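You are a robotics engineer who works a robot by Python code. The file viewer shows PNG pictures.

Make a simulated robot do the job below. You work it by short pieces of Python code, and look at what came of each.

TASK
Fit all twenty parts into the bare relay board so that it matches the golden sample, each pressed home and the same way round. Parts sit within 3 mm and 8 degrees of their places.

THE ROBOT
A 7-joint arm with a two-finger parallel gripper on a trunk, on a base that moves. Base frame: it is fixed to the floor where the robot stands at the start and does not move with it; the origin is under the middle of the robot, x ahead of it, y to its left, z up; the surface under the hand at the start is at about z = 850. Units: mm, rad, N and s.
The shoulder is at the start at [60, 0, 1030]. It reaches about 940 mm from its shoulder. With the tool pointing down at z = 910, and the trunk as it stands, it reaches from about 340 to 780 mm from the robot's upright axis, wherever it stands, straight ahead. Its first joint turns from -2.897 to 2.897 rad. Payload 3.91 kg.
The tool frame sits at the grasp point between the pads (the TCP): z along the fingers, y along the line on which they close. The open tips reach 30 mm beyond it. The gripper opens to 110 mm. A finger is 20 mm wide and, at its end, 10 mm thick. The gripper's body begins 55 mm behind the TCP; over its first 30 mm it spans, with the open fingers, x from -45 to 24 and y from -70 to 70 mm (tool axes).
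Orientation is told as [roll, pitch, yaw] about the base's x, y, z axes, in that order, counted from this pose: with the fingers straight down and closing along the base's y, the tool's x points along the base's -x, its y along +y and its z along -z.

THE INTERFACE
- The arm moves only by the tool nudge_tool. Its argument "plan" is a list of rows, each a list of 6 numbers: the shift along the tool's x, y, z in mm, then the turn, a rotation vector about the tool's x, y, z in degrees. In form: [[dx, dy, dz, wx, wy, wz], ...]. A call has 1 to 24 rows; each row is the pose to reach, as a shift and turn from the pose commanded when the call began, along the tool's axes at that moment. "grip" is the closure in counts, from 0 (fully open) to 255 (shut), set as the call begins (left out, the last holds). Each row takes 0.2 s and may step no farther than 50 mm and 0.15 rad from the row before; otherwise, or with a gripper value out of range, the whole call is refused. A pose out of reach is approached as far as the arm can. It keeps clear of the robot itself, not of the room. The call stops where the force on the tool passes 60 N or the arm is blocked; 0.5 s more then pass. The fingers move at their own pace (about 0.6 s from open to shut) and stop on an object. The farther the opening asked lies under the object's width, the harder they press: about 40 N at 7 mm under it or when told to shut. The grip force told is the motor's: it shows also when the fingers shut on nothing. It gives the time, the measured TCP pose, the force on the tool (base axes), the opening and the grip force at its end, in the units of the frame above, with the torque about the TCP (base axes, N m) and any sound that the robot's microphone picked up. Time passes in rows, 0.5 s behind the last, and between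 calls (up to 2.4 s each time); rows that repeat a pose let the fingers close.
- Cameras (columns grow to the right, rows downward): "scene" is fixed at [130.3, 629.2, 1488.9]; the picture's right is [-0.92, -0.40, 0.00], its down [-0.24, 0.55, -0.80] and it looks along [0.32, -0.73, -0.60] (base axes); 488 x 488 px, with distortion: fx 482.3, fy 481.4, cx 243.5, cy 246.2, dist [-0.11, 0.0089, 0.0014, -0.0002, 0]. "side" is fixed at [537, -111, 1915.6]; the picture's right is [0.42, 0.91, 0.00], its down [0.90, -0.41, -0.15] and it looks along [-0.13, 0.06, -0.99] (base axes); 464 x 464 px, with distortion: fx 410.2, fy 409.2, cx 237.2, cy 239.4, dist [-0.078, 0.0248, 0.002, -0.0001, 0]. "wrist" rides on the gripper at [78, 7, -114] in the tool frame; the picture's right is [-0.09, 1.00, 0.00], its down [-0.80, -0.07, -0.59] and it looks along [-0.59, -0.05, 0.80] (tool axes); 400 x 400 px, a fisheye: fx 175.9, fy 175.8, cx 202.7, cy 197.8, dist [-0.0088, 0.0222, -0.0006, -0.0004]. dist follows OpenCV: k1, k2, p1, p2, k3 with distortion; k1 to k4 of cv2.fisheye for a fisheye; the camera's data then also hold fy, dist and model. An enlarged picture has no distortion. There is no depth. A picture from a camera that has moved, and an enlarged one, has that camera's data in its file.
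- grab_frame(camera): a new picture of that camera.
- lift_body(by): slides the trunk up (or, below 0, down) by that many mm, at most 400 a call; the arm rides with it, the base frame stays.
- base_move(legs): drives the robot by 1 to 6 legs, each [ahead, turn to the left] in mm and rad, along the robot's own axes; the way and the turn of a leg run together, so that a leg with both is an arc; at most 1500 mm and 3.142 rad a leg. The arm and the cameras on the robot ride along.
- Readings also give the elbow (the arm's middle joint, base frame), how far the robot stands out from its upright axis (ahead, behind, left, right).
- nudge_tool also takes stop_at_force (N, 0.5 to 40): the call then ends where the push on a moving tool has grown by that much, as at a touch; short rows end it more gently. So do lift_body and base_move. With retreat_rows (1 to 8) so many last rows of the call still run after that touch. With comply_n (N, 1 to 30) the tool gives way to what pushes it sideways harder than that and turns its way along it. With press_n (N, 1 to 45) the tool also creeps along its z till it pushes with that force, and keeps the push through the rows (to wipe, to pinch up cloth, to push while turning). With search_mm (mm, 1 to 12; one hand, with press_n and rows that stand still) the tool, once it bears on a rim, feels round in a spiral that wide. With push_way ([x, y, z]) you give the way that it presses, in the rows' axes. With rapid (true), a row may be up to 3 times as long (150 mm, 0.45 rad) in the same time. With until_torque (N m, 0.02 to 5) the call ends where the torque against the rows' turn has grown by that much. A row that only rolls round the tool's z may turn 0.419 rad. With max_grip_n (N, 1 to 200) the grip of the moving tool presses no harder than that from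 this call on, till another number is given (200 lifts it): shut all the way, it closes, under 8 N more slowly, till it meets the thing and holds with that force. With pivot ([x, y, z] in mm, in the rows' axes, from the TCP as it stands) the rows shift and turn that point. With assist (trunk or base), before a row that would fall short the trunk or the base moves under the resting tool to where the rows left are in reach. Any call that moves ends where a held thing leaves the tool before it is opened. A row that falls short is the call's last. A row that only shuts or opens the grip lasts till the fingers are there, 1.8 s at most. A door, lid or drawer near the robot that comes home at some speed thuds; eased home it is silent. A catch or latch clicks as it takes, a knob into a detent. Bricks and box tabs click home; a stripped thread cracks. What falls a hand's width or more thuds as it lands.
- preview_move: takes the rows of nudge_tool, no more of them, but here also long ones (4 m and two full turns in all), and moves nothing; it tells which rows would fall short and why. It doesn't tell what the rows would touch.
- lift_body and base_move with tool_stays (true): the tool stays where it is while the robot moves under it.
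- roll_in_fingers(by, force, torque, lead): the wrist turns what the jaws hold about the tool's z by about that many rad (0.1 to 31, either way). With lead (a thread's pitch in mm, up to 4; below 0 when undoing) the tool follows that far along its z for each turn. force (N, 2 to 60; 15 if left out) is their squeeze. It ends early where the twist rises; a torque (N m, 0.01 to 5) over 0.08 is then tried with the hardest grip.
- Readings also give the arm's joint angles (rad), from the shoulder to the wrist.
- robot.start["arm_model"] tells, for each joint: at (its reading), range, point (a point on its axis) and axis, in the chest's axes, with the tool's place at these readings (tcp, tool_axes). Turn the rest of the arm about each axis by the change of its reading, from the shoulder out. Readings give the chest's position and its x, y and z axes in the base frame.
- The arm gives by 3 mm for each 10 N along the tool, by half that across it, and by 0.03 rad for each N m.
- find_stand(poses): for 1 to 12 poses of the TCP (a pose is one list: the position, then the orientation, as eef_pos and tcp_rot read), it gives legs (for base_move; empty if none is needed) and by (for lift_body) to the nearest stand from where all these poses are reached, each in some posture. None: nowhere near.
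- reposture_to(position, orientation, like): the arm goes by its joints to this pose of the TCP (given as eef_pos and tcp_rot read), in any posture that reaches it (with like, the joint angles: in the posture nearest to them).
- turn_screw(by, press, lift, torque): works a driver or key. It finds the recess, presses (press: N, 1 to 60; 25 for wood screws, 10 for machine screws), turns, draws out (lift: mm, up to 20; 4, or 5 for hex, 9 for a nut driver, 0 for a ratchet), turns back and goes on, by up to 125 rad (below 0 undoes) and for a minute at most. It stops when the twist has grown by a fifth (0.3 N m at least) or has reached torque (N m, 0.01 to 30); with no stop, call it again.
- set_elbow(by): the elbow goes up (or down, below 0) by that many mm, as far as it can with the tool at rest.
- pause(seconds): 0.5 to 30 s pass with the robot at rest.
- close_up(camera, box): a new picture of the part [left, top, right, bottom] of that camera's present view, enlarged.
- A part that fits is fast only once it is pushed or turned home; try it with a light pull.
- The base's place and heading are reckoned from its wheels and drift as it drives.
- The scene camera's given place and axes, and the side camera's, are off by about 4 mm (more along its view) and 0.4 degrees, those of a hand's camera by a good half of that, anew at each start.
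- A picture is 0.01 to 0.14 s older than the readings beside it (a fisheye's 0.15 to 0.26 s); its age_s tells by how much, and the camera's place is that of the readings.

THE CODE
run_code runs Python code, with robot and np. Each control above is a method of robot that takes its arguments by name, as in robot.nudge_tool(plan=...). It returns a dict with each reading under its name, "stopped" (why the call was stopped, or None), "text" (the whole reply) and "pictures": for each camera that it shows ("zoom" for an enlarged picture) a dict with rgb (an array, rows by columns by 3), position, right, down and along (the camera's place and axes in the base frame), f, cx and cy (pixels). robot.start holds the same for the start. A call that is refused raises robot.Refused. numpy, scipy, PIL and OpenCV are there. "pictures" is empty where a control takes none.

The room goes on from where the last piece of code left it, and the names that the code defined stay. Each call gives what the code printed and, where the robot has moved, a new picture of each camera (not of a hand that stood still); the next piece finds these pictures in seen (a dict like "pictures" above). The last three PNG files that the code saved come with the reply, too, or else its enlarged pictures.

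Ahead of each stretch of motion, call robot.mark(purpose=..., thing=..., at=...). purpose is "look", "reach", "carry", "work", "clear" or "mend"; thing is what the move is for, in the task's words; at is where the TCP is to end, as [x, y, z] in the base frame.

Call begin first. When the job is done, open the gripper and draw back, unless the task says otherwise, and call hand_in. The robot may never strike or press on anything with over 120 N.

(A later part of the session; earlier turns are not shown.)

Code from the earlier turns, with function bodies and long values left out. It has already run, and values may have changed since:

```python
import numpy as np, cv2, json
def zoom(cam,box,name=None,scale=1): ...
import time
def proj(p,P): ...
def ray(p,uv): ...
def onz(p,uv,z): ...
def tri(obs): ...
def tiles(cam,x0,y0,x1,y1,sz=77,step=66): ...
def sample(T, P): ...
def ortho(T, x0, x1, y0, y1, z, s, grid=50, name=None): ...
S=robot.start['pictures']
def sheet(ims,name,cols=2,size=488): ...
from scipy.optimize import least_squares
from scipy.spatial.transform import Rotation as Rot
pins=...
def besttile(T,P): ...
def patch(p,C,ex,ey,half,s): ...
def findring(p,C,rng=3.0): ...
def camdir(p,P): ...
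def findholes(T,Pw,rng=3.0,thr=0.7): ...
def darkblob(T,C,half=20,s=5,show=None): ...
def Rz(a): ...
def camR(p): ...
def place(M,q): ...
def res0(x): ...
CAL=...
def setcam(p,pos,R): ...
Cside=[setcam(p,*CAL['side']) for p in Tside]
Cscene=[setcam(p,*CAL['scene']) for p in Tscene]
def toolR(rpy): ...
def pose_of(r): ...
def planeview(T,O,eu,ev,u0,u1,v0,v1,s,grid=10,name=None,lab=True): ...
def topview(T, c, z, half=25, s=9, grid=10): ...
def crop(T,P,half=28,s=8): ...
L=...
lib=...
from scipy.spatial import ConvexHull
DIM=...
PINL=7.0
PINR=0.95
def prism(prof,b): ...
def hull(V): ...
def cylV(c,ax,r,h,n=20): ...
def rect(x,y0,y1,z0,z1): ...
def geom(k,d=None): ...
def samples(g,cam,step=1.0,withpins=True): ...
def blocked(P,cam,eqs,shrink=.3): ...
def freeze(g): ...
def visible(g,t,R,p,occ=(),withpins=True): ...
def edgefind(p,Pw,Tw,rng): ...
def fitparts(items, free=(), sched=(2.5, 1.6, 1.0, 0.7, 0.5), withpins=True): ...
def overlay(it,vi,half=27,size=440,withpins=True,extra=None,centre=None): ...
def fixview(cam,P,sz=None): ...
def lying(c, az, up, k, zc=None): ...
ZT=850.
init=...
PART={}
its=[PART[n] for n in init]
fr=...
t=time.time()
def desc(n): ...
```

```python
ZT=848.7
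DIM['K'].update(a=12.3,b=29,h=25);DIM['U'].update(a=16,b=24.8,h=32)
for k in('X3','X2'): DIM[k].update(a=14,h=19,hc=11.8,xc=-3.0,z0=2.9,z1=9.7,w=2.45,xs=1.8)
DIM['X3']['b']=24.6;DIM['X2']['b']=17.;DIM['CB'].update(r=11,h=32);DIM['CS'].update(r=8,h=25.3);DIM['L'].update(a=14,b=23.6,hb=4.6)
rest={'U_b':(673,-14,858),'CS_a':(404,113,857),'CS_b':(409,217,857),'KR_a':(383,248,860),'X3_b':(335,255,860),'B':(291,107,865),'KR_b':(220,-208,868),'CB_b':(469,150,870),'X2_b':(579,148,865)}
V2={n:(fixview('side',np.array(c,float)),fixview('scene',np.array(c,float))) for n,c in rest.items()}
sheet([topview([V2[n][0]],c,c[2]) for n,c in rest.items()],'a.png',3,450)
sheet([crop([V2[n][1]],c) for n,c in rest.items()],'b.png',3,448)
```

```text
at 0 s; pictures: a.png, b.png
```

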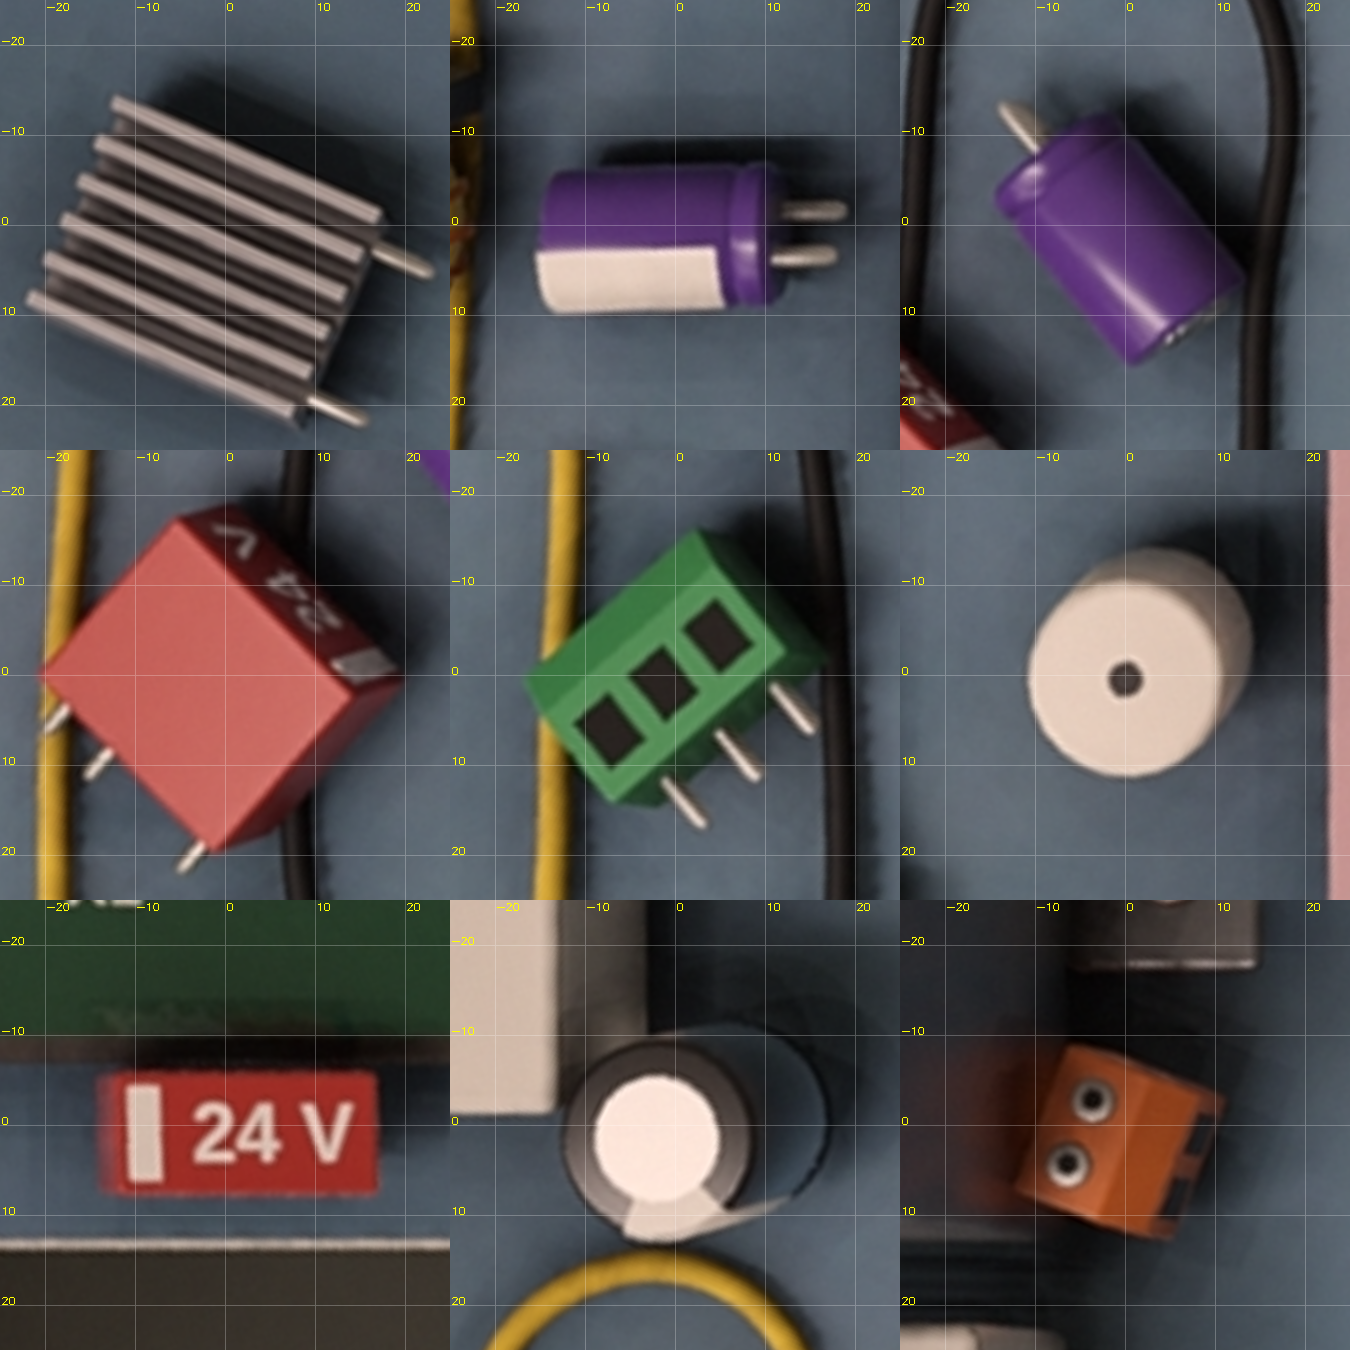

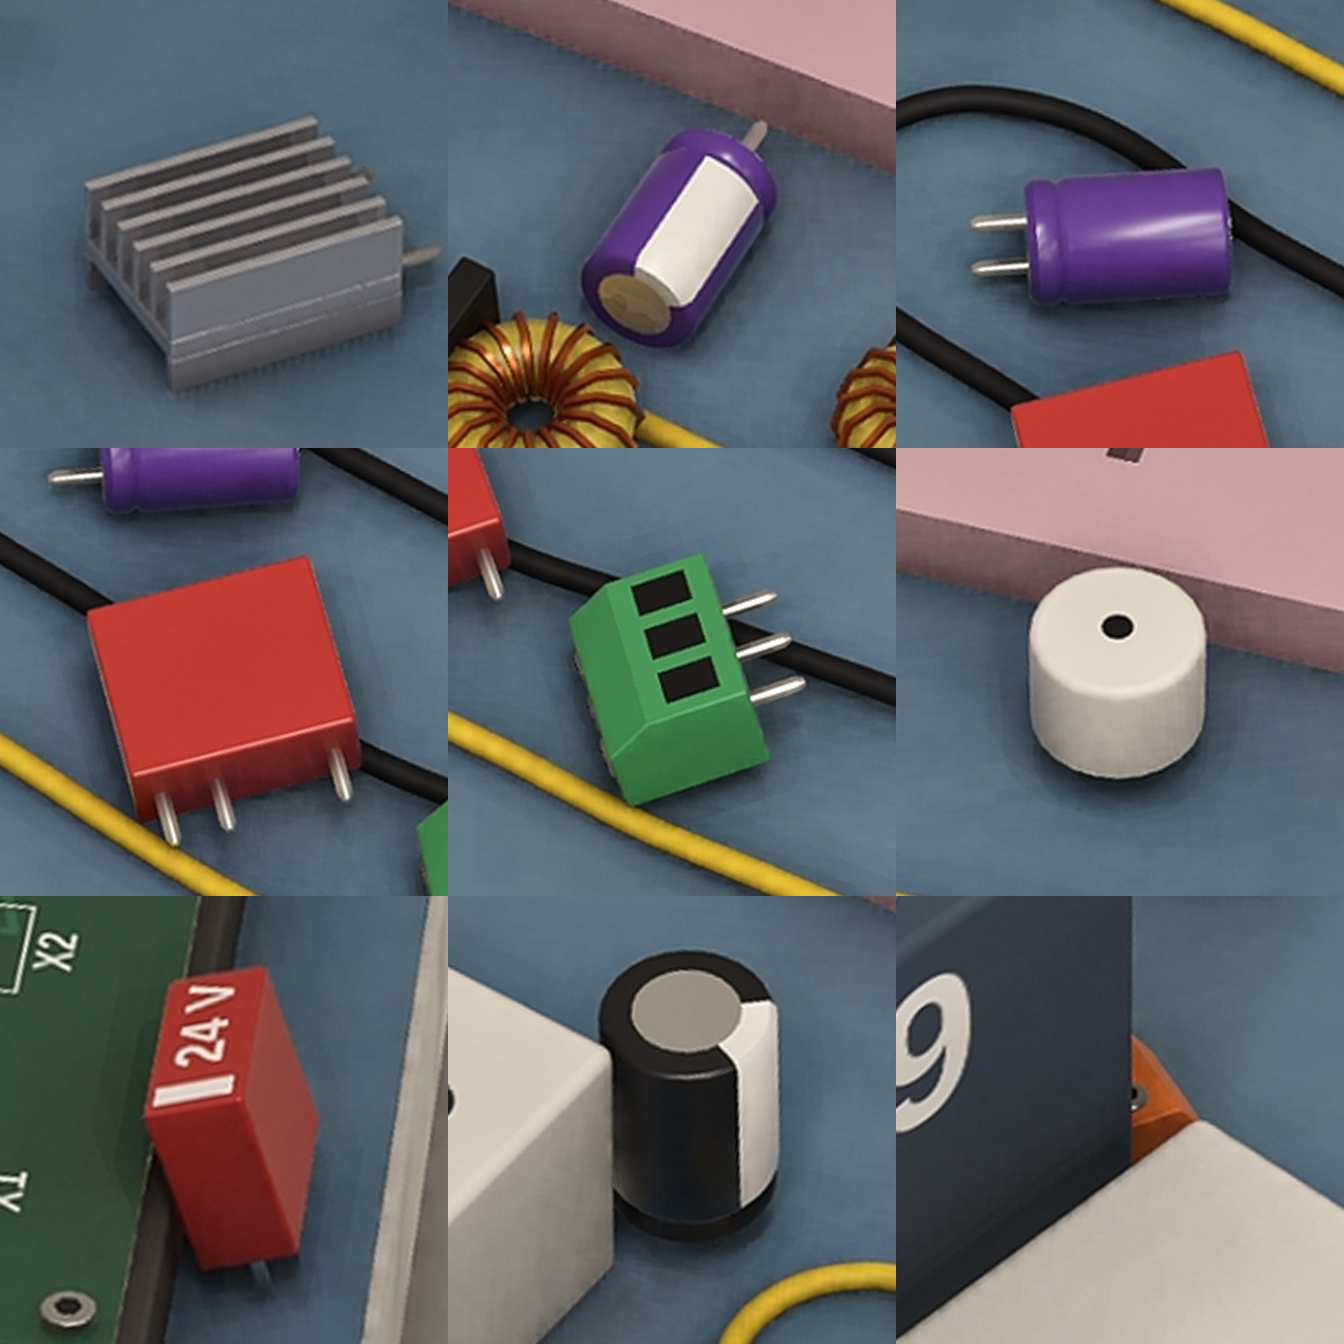

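```python
def upright(c,az,lean=(0,0)):
    return np.array(c,float),Rot.from_rotvec(np.radians([-lean[1],lean[0],0])).as_matrix()@Rz(np.radians(az))
seeds={'U_b':('U',lying((663,-27),66,0,'U')),'CS_a':('CS',lying((403,102),92,128,'CS')),'CS_b':('CS',lying((416,225.5),-143,-90,'CS')),'KR_a':('K',lying((373,256),-44,0,'K',857)),'X3_b':('X3',lying((330,251),39,180,'X3',858)),
'B':('B',upright((292,105.5,855.7),0)),'KR_b':('K',upright((217.5,-209,855.7),0,(7,0))),'CB_b':('CB',upright((468,145,855.7),100,(0,3))),'X2_b':('X2',upright((577,145.5,855.7),70,(2,6)))}
for n,(k,(t,R)) in seeds.items():
    PART[n]=dict(k=k,t=t,R=R,views=[(V2[n][0],()),(V2[n][1],())])
PART['X2_b']['views'][1]=(setcam(zoom('wrist',[315,195,355,235]),*CAL['wrist']),())
for n in seeds:
    it=PART[n];it['prior']=(it['t'].copy(),it['R'].copy(),np.array([3,3,3.]),np.array([.3,.3,.3]))
    print(n,fitparts([it],[('B','h'),('B','r')] if n=='B' else (),sched=(3,2.5,2,1.5,1,.7)))
for n in init: fitparts([PART[n]],sched=(1.2,.8))
for n in PART: print(desc(n))
print(DIM['B'])
sheet([overlay(PART[n],0) for n in seeds],'a.png',3,440);sheet([overlay(PART[n],1) for n in seeds],'b.png',3,440)
```

```text
U_b 0.2847330360859467
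CS_a 0.3310774485865613
CS_b 0.4206033638044972
KR_a 0.37839860567827655
X3_b 0.41993263064902825
B 0.31451378547385156
KR_b 0.33159991686038337
CB_b 0.3049602005685721
X2_b 0.31721644462296816
KB_a: t=[ 485.3 -256.3  855.1] az=2.3 el=0.2 up=-0.4 sd=[0.1  0.08 0.06 0.29 0.4  0.34]
KB_b: t=[ 477.2 -195.5  854.9] az=74.3 el=0.9 up=-0.5 sd=[0.13 0.06 0.08 0.26 0.37 0.37]
U_a: t=[580.3 -36.  856.5] az=-173.0 el=0.1 up=-0.2 sd=[0.08 0.06 0.09 0.19 0.26 0.25]
X3_a: t=[750.4 -28.5 855.6] az=129.4 el=-0.9 up=-179.8 sd=[0.15 0.07 0.07 0.28 0.54 0.42]
X2_a: t=[627.3  90.3 855.9] az=-140.4 el=-0.9 up=179.3 sd=[0.11 0.08 0.05 0.37 0.48 0.6 ]
CB_a: t=[664.3 -93.2 860. ] az=-9.8 el=-1.2 up=-179.9 sd=[0.13 0.1  0.1  0.34 0.41 0.66]
CS_c: t=[ 519.6 -114.8  856.1] az=2.0 el=0.6 up=33.2 sd=[0.15 0.07 0.08 0.34 0.6  1.3 ]
L_a: t=[343.8 120.5 855.4] az=17.2 el=-0.9 up=-0.2 sd=[0.15 0.11 0.05 0.3  0.5  0.69]
L_b: t=[421.3 147.9 857.8] az=176.9 el=-4.3 up=-9.8 sd=[0.12 0.06 0.06 0.33 0.52 0.66]
U_b: t=[662.3 -27.  856.4] az=66.5 el=0.0 up=0.6 sd=[0.09 0.06 0.1  0.19 0.29 0.26]
CS_a: t=[402.9 101.5 856.5] az=92.0 el=0.2 up=124.4 sd=[0.1  0.15 0.11 0.5  0.3  0.8 ]
CS_b: t=[417.1 226.  856.3] az=-139.8 el=0.2 up=-84.9 sd=[0.1  0.13 0.06 0.52 0.4  1.55]
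KR_a: t=[373.2 257.4 857. ] az=-42.4 el=5.8 up=7.4 sd=[0.14 0.03 0.07 0.16 0.46 0.38]
X3_b: t=[329.  249.4 861.1] az=43.6 el=-11.6 up=172.0 sd=[0.07 0.05 0.03 0.21 0.32 0.38]
B: t=[292.  105.4 854.8] az=109.4 el=88.9 up=-66.3 sd=[ 0.13  0.17  0.27  0.69  0.6  13.44]
KR_b: t=[ 215.5 -209.5  855.1] az=-8.2 el=73.5 up=171.6 sd=[0.08 0.21 0.15 0.42 0.28 0.27]
CB_b: t=[468.7 145.8 855.7] az=95.8 el=86.7 up=173.9 sd=[0.19 0.12 0.14 0.28 0.37 0.57]
X2_b: t=[577.1 148.3 855.6] az=109.6 el=89.1 up=-139.0 sd=[0.17 0.11 0.14 0.52 0.64 0.57]
{'r': np.float64(11.088561136471988), 'h': np.float64(16.42268749467837)}
at 0 s; pictures: a.png, b.png
```

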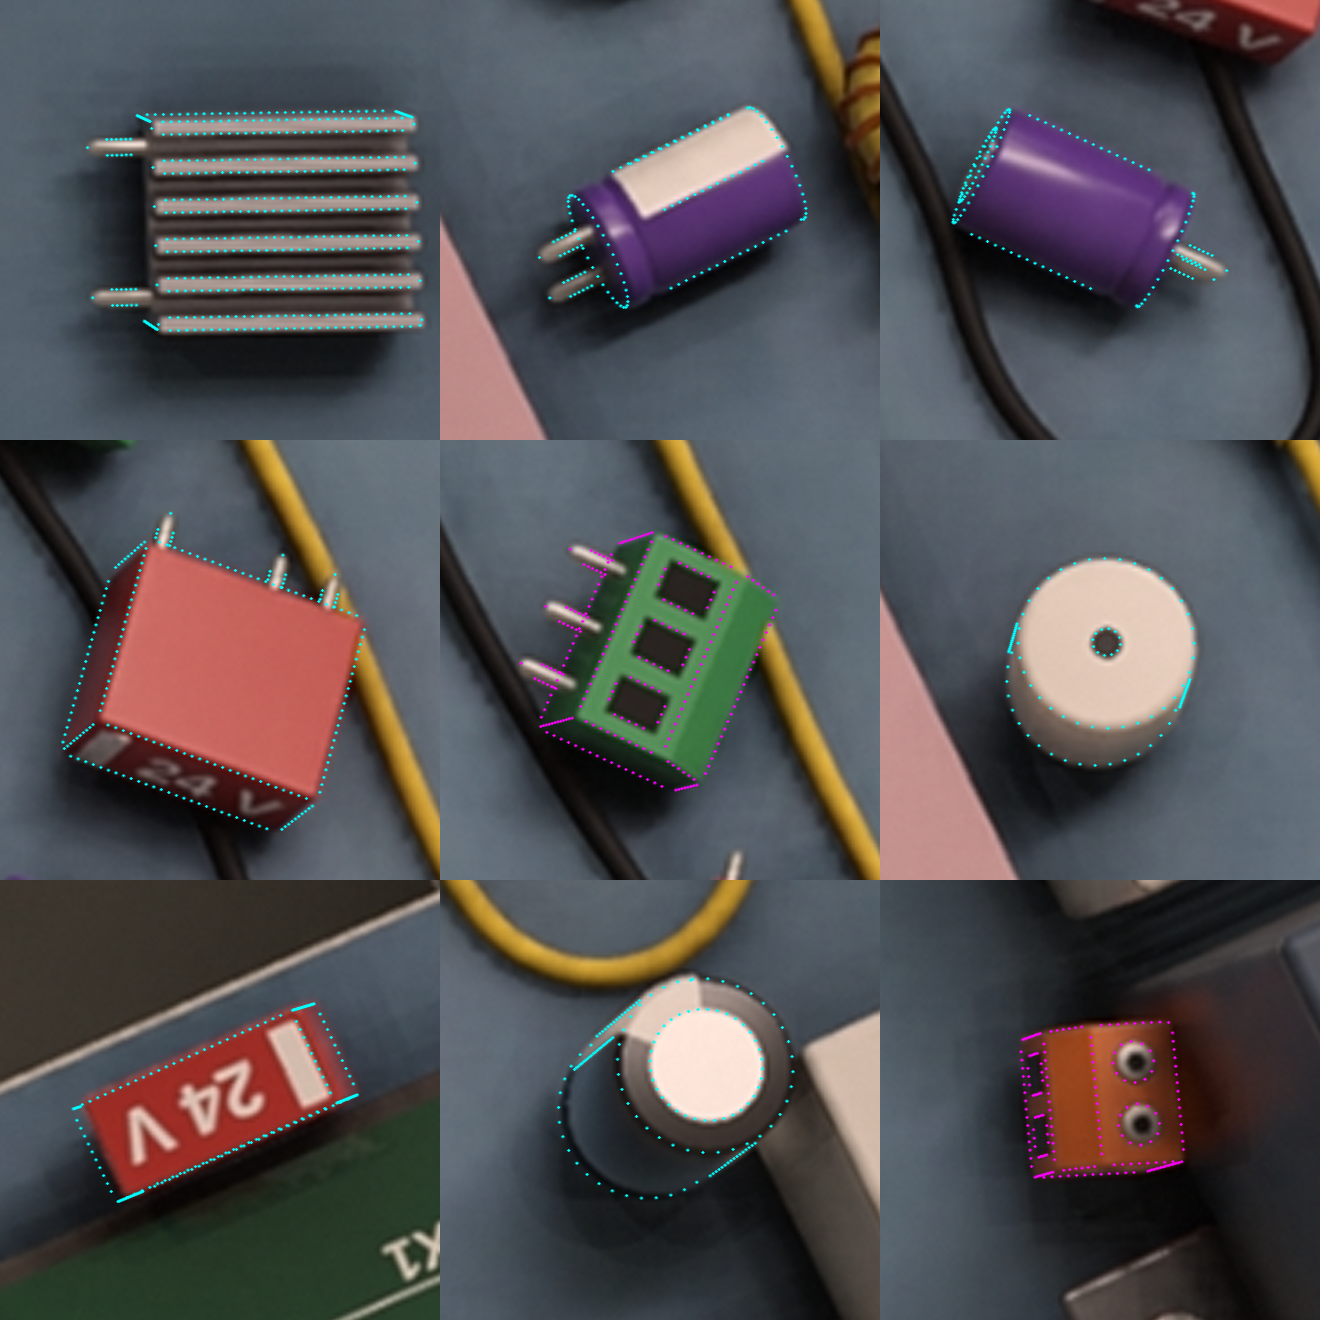

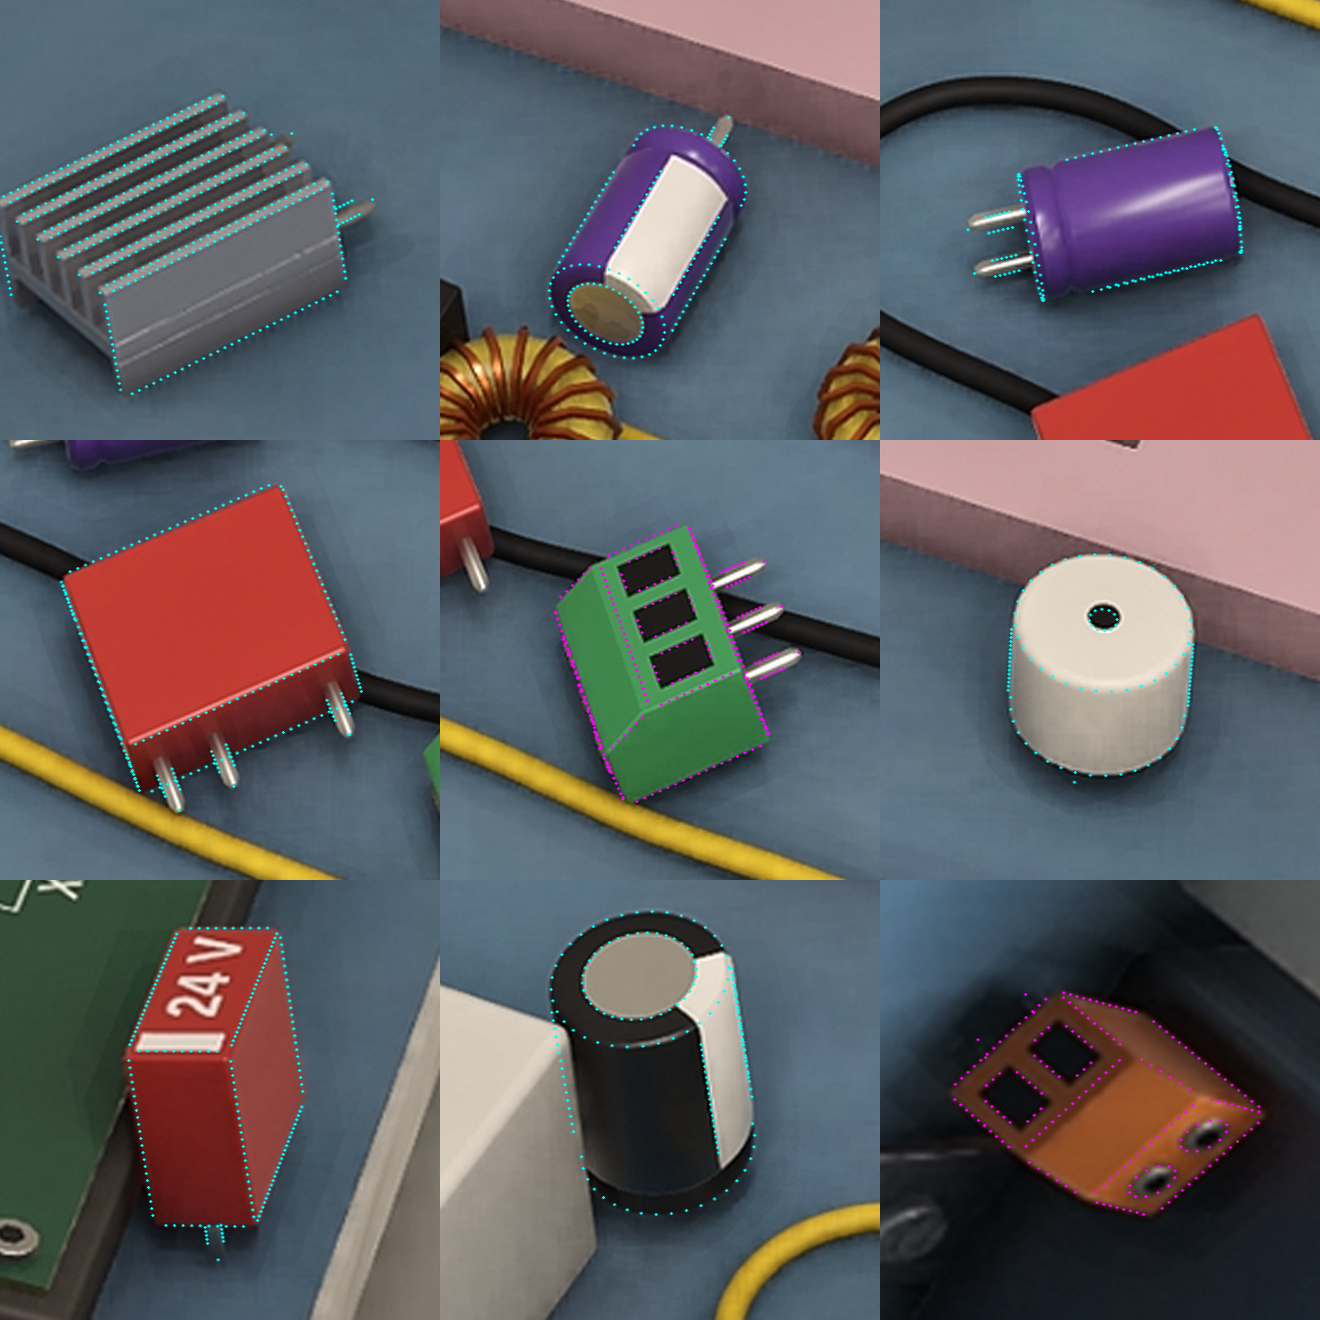

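```python
def o2uv(cam,c,r): return proj(S[cam],[900-r/1.1,720-c/1.1,850])[0]
Ks={c:setcam(S[c],*CAL[c]) for c in CAL}
def tri2(a,b): return tri([(Ks['side'],o2uv('side',*a)),(Ks['scene'],o2uv('scene',*b))])
for nm,a,b in (('screw FL',(959,416),(1004,387)),('screw FR',(1253,415),(1305,387)),('screw BL',(965,243),(1218,80)),('white top front',(610,469),(645,444)),('white top back',(610,374),(645,346)),('dark top front',(595,360),(689,289)),('dark top back',(595,260),(689,183)),('chart corner',(521,203),(666,78)),('foam FL',(699,752),(704,750)),('foam BR',(959,433),(967,427)),('footL top',(974,432),(974,426)),('footR top',(1219,432),(1217,426)),('jack SHLD',(569,421),(604,394)),('jack 9',(553,309),(645,236))):
    P,e=tri2(a,b);print(nm,P.round(1),np.round(e,1))
ortho(Cside,470,880,-500,-60,ZT,3,20,'a.png')
planeview(Cscene,np.array([0,-160.,0]),np.array([1.,0,0]),np.array([0,0,-1.]),480,800,-1110,-830,3.5,20,'b.png')
ortho(Cside,400,760,60,360,ZT,3,20,'c.png');
```

```text
screw FL [ 519.4 -147.8  887.8] [0.5 0.5]
screw FR [ 520.2 -406.   887.3] [0. 0.]
screw BL [ 656.  -147.9 1002. ] [0.3 0.3]
white top front [471.9 158.2 887.1] [0.1 0.1]
white top back [555.2 158.1 887.2] [0.2 0.2]
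dark top front [566.5 159.1 933.2] [0.4 0.4]
dark top back [650.1 159.  933.1] [0.1 0.1]
chart corner [691.2 208.  971.2] [0.3 0.3]
foam FL [215.3  84.9 859.9] [0.2 0.2]
foam BR [ 502.6 -149.4  860.6] [0.6 0.6]
footL top [ 504.9 -162.3  856. ] [1. 1.]
footR top [ 505.5 -384.1  854.4] [1.4 1.4]
jack SHLD [513.9 193.8 888.1] [0.2 0.2]
jack 9 [608.7 193.9 933.2] [0.3 0.3]
at 0 s; pictures: a.png, b.png, c.png
```

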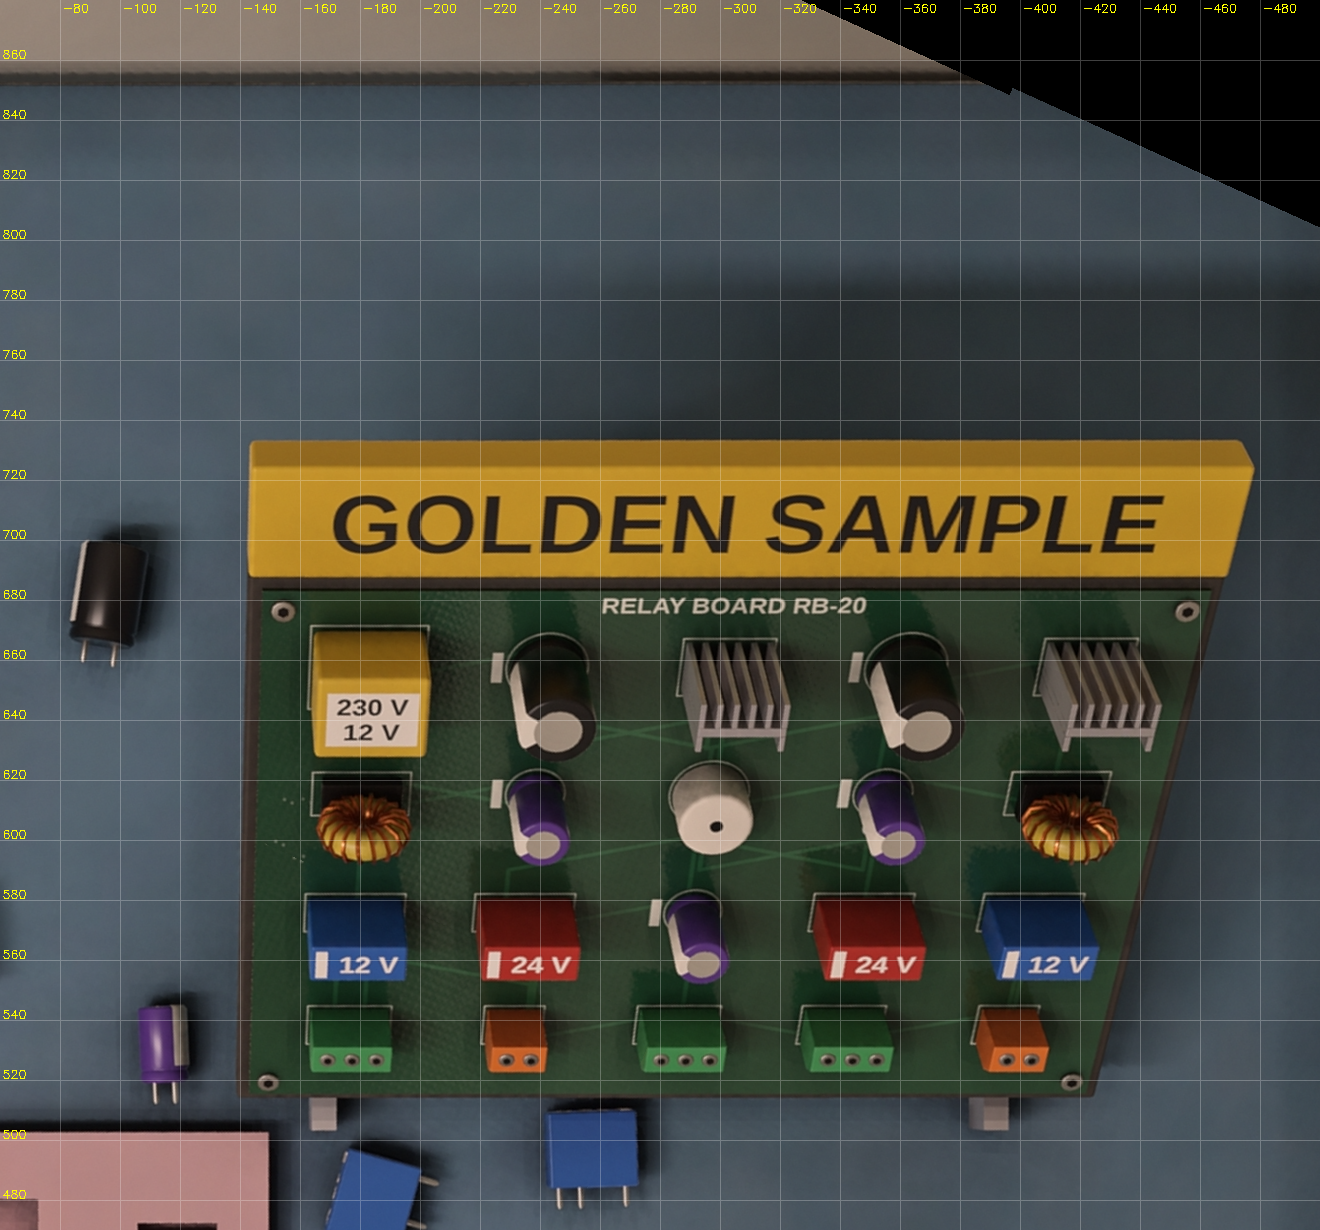

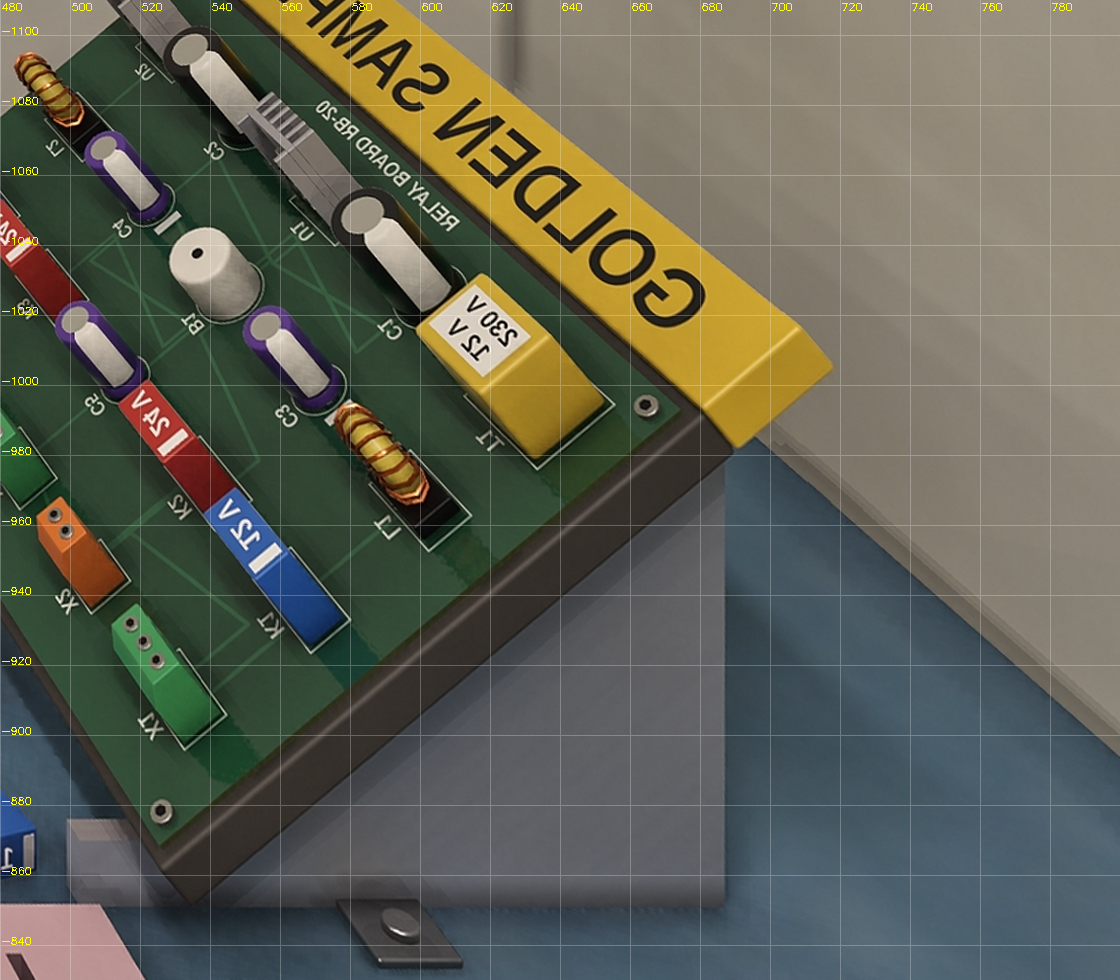

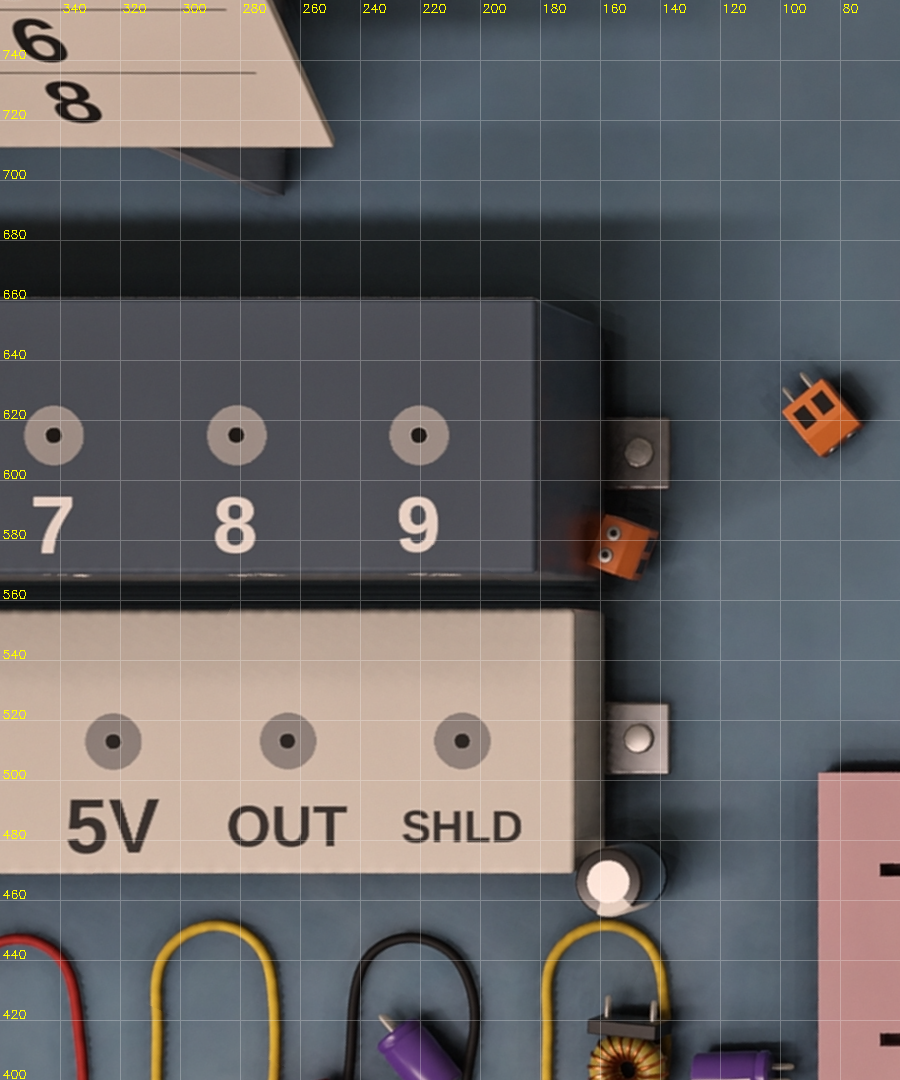

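```python
sheet([zoom('side',b) for b in ([0,0,160,160],[150,0,310,160],[304,0,464,160],[0,150,160,310])],'a.png',2,600)
sheet([zoom('side',b) for b in ([0,304,160,464],[150,330,284,464],[304,304,464,464],[380,60,464,200])],'b.png',2,600)
sheet([zoom('scene',b) for b in ([0,180,140,320],[330,330,488,488],[0,348,140,488],[360,150,488,330])],'c.png',2,600)
```

```text
at 0 s; pictures: a.png, b.png, c.png
```

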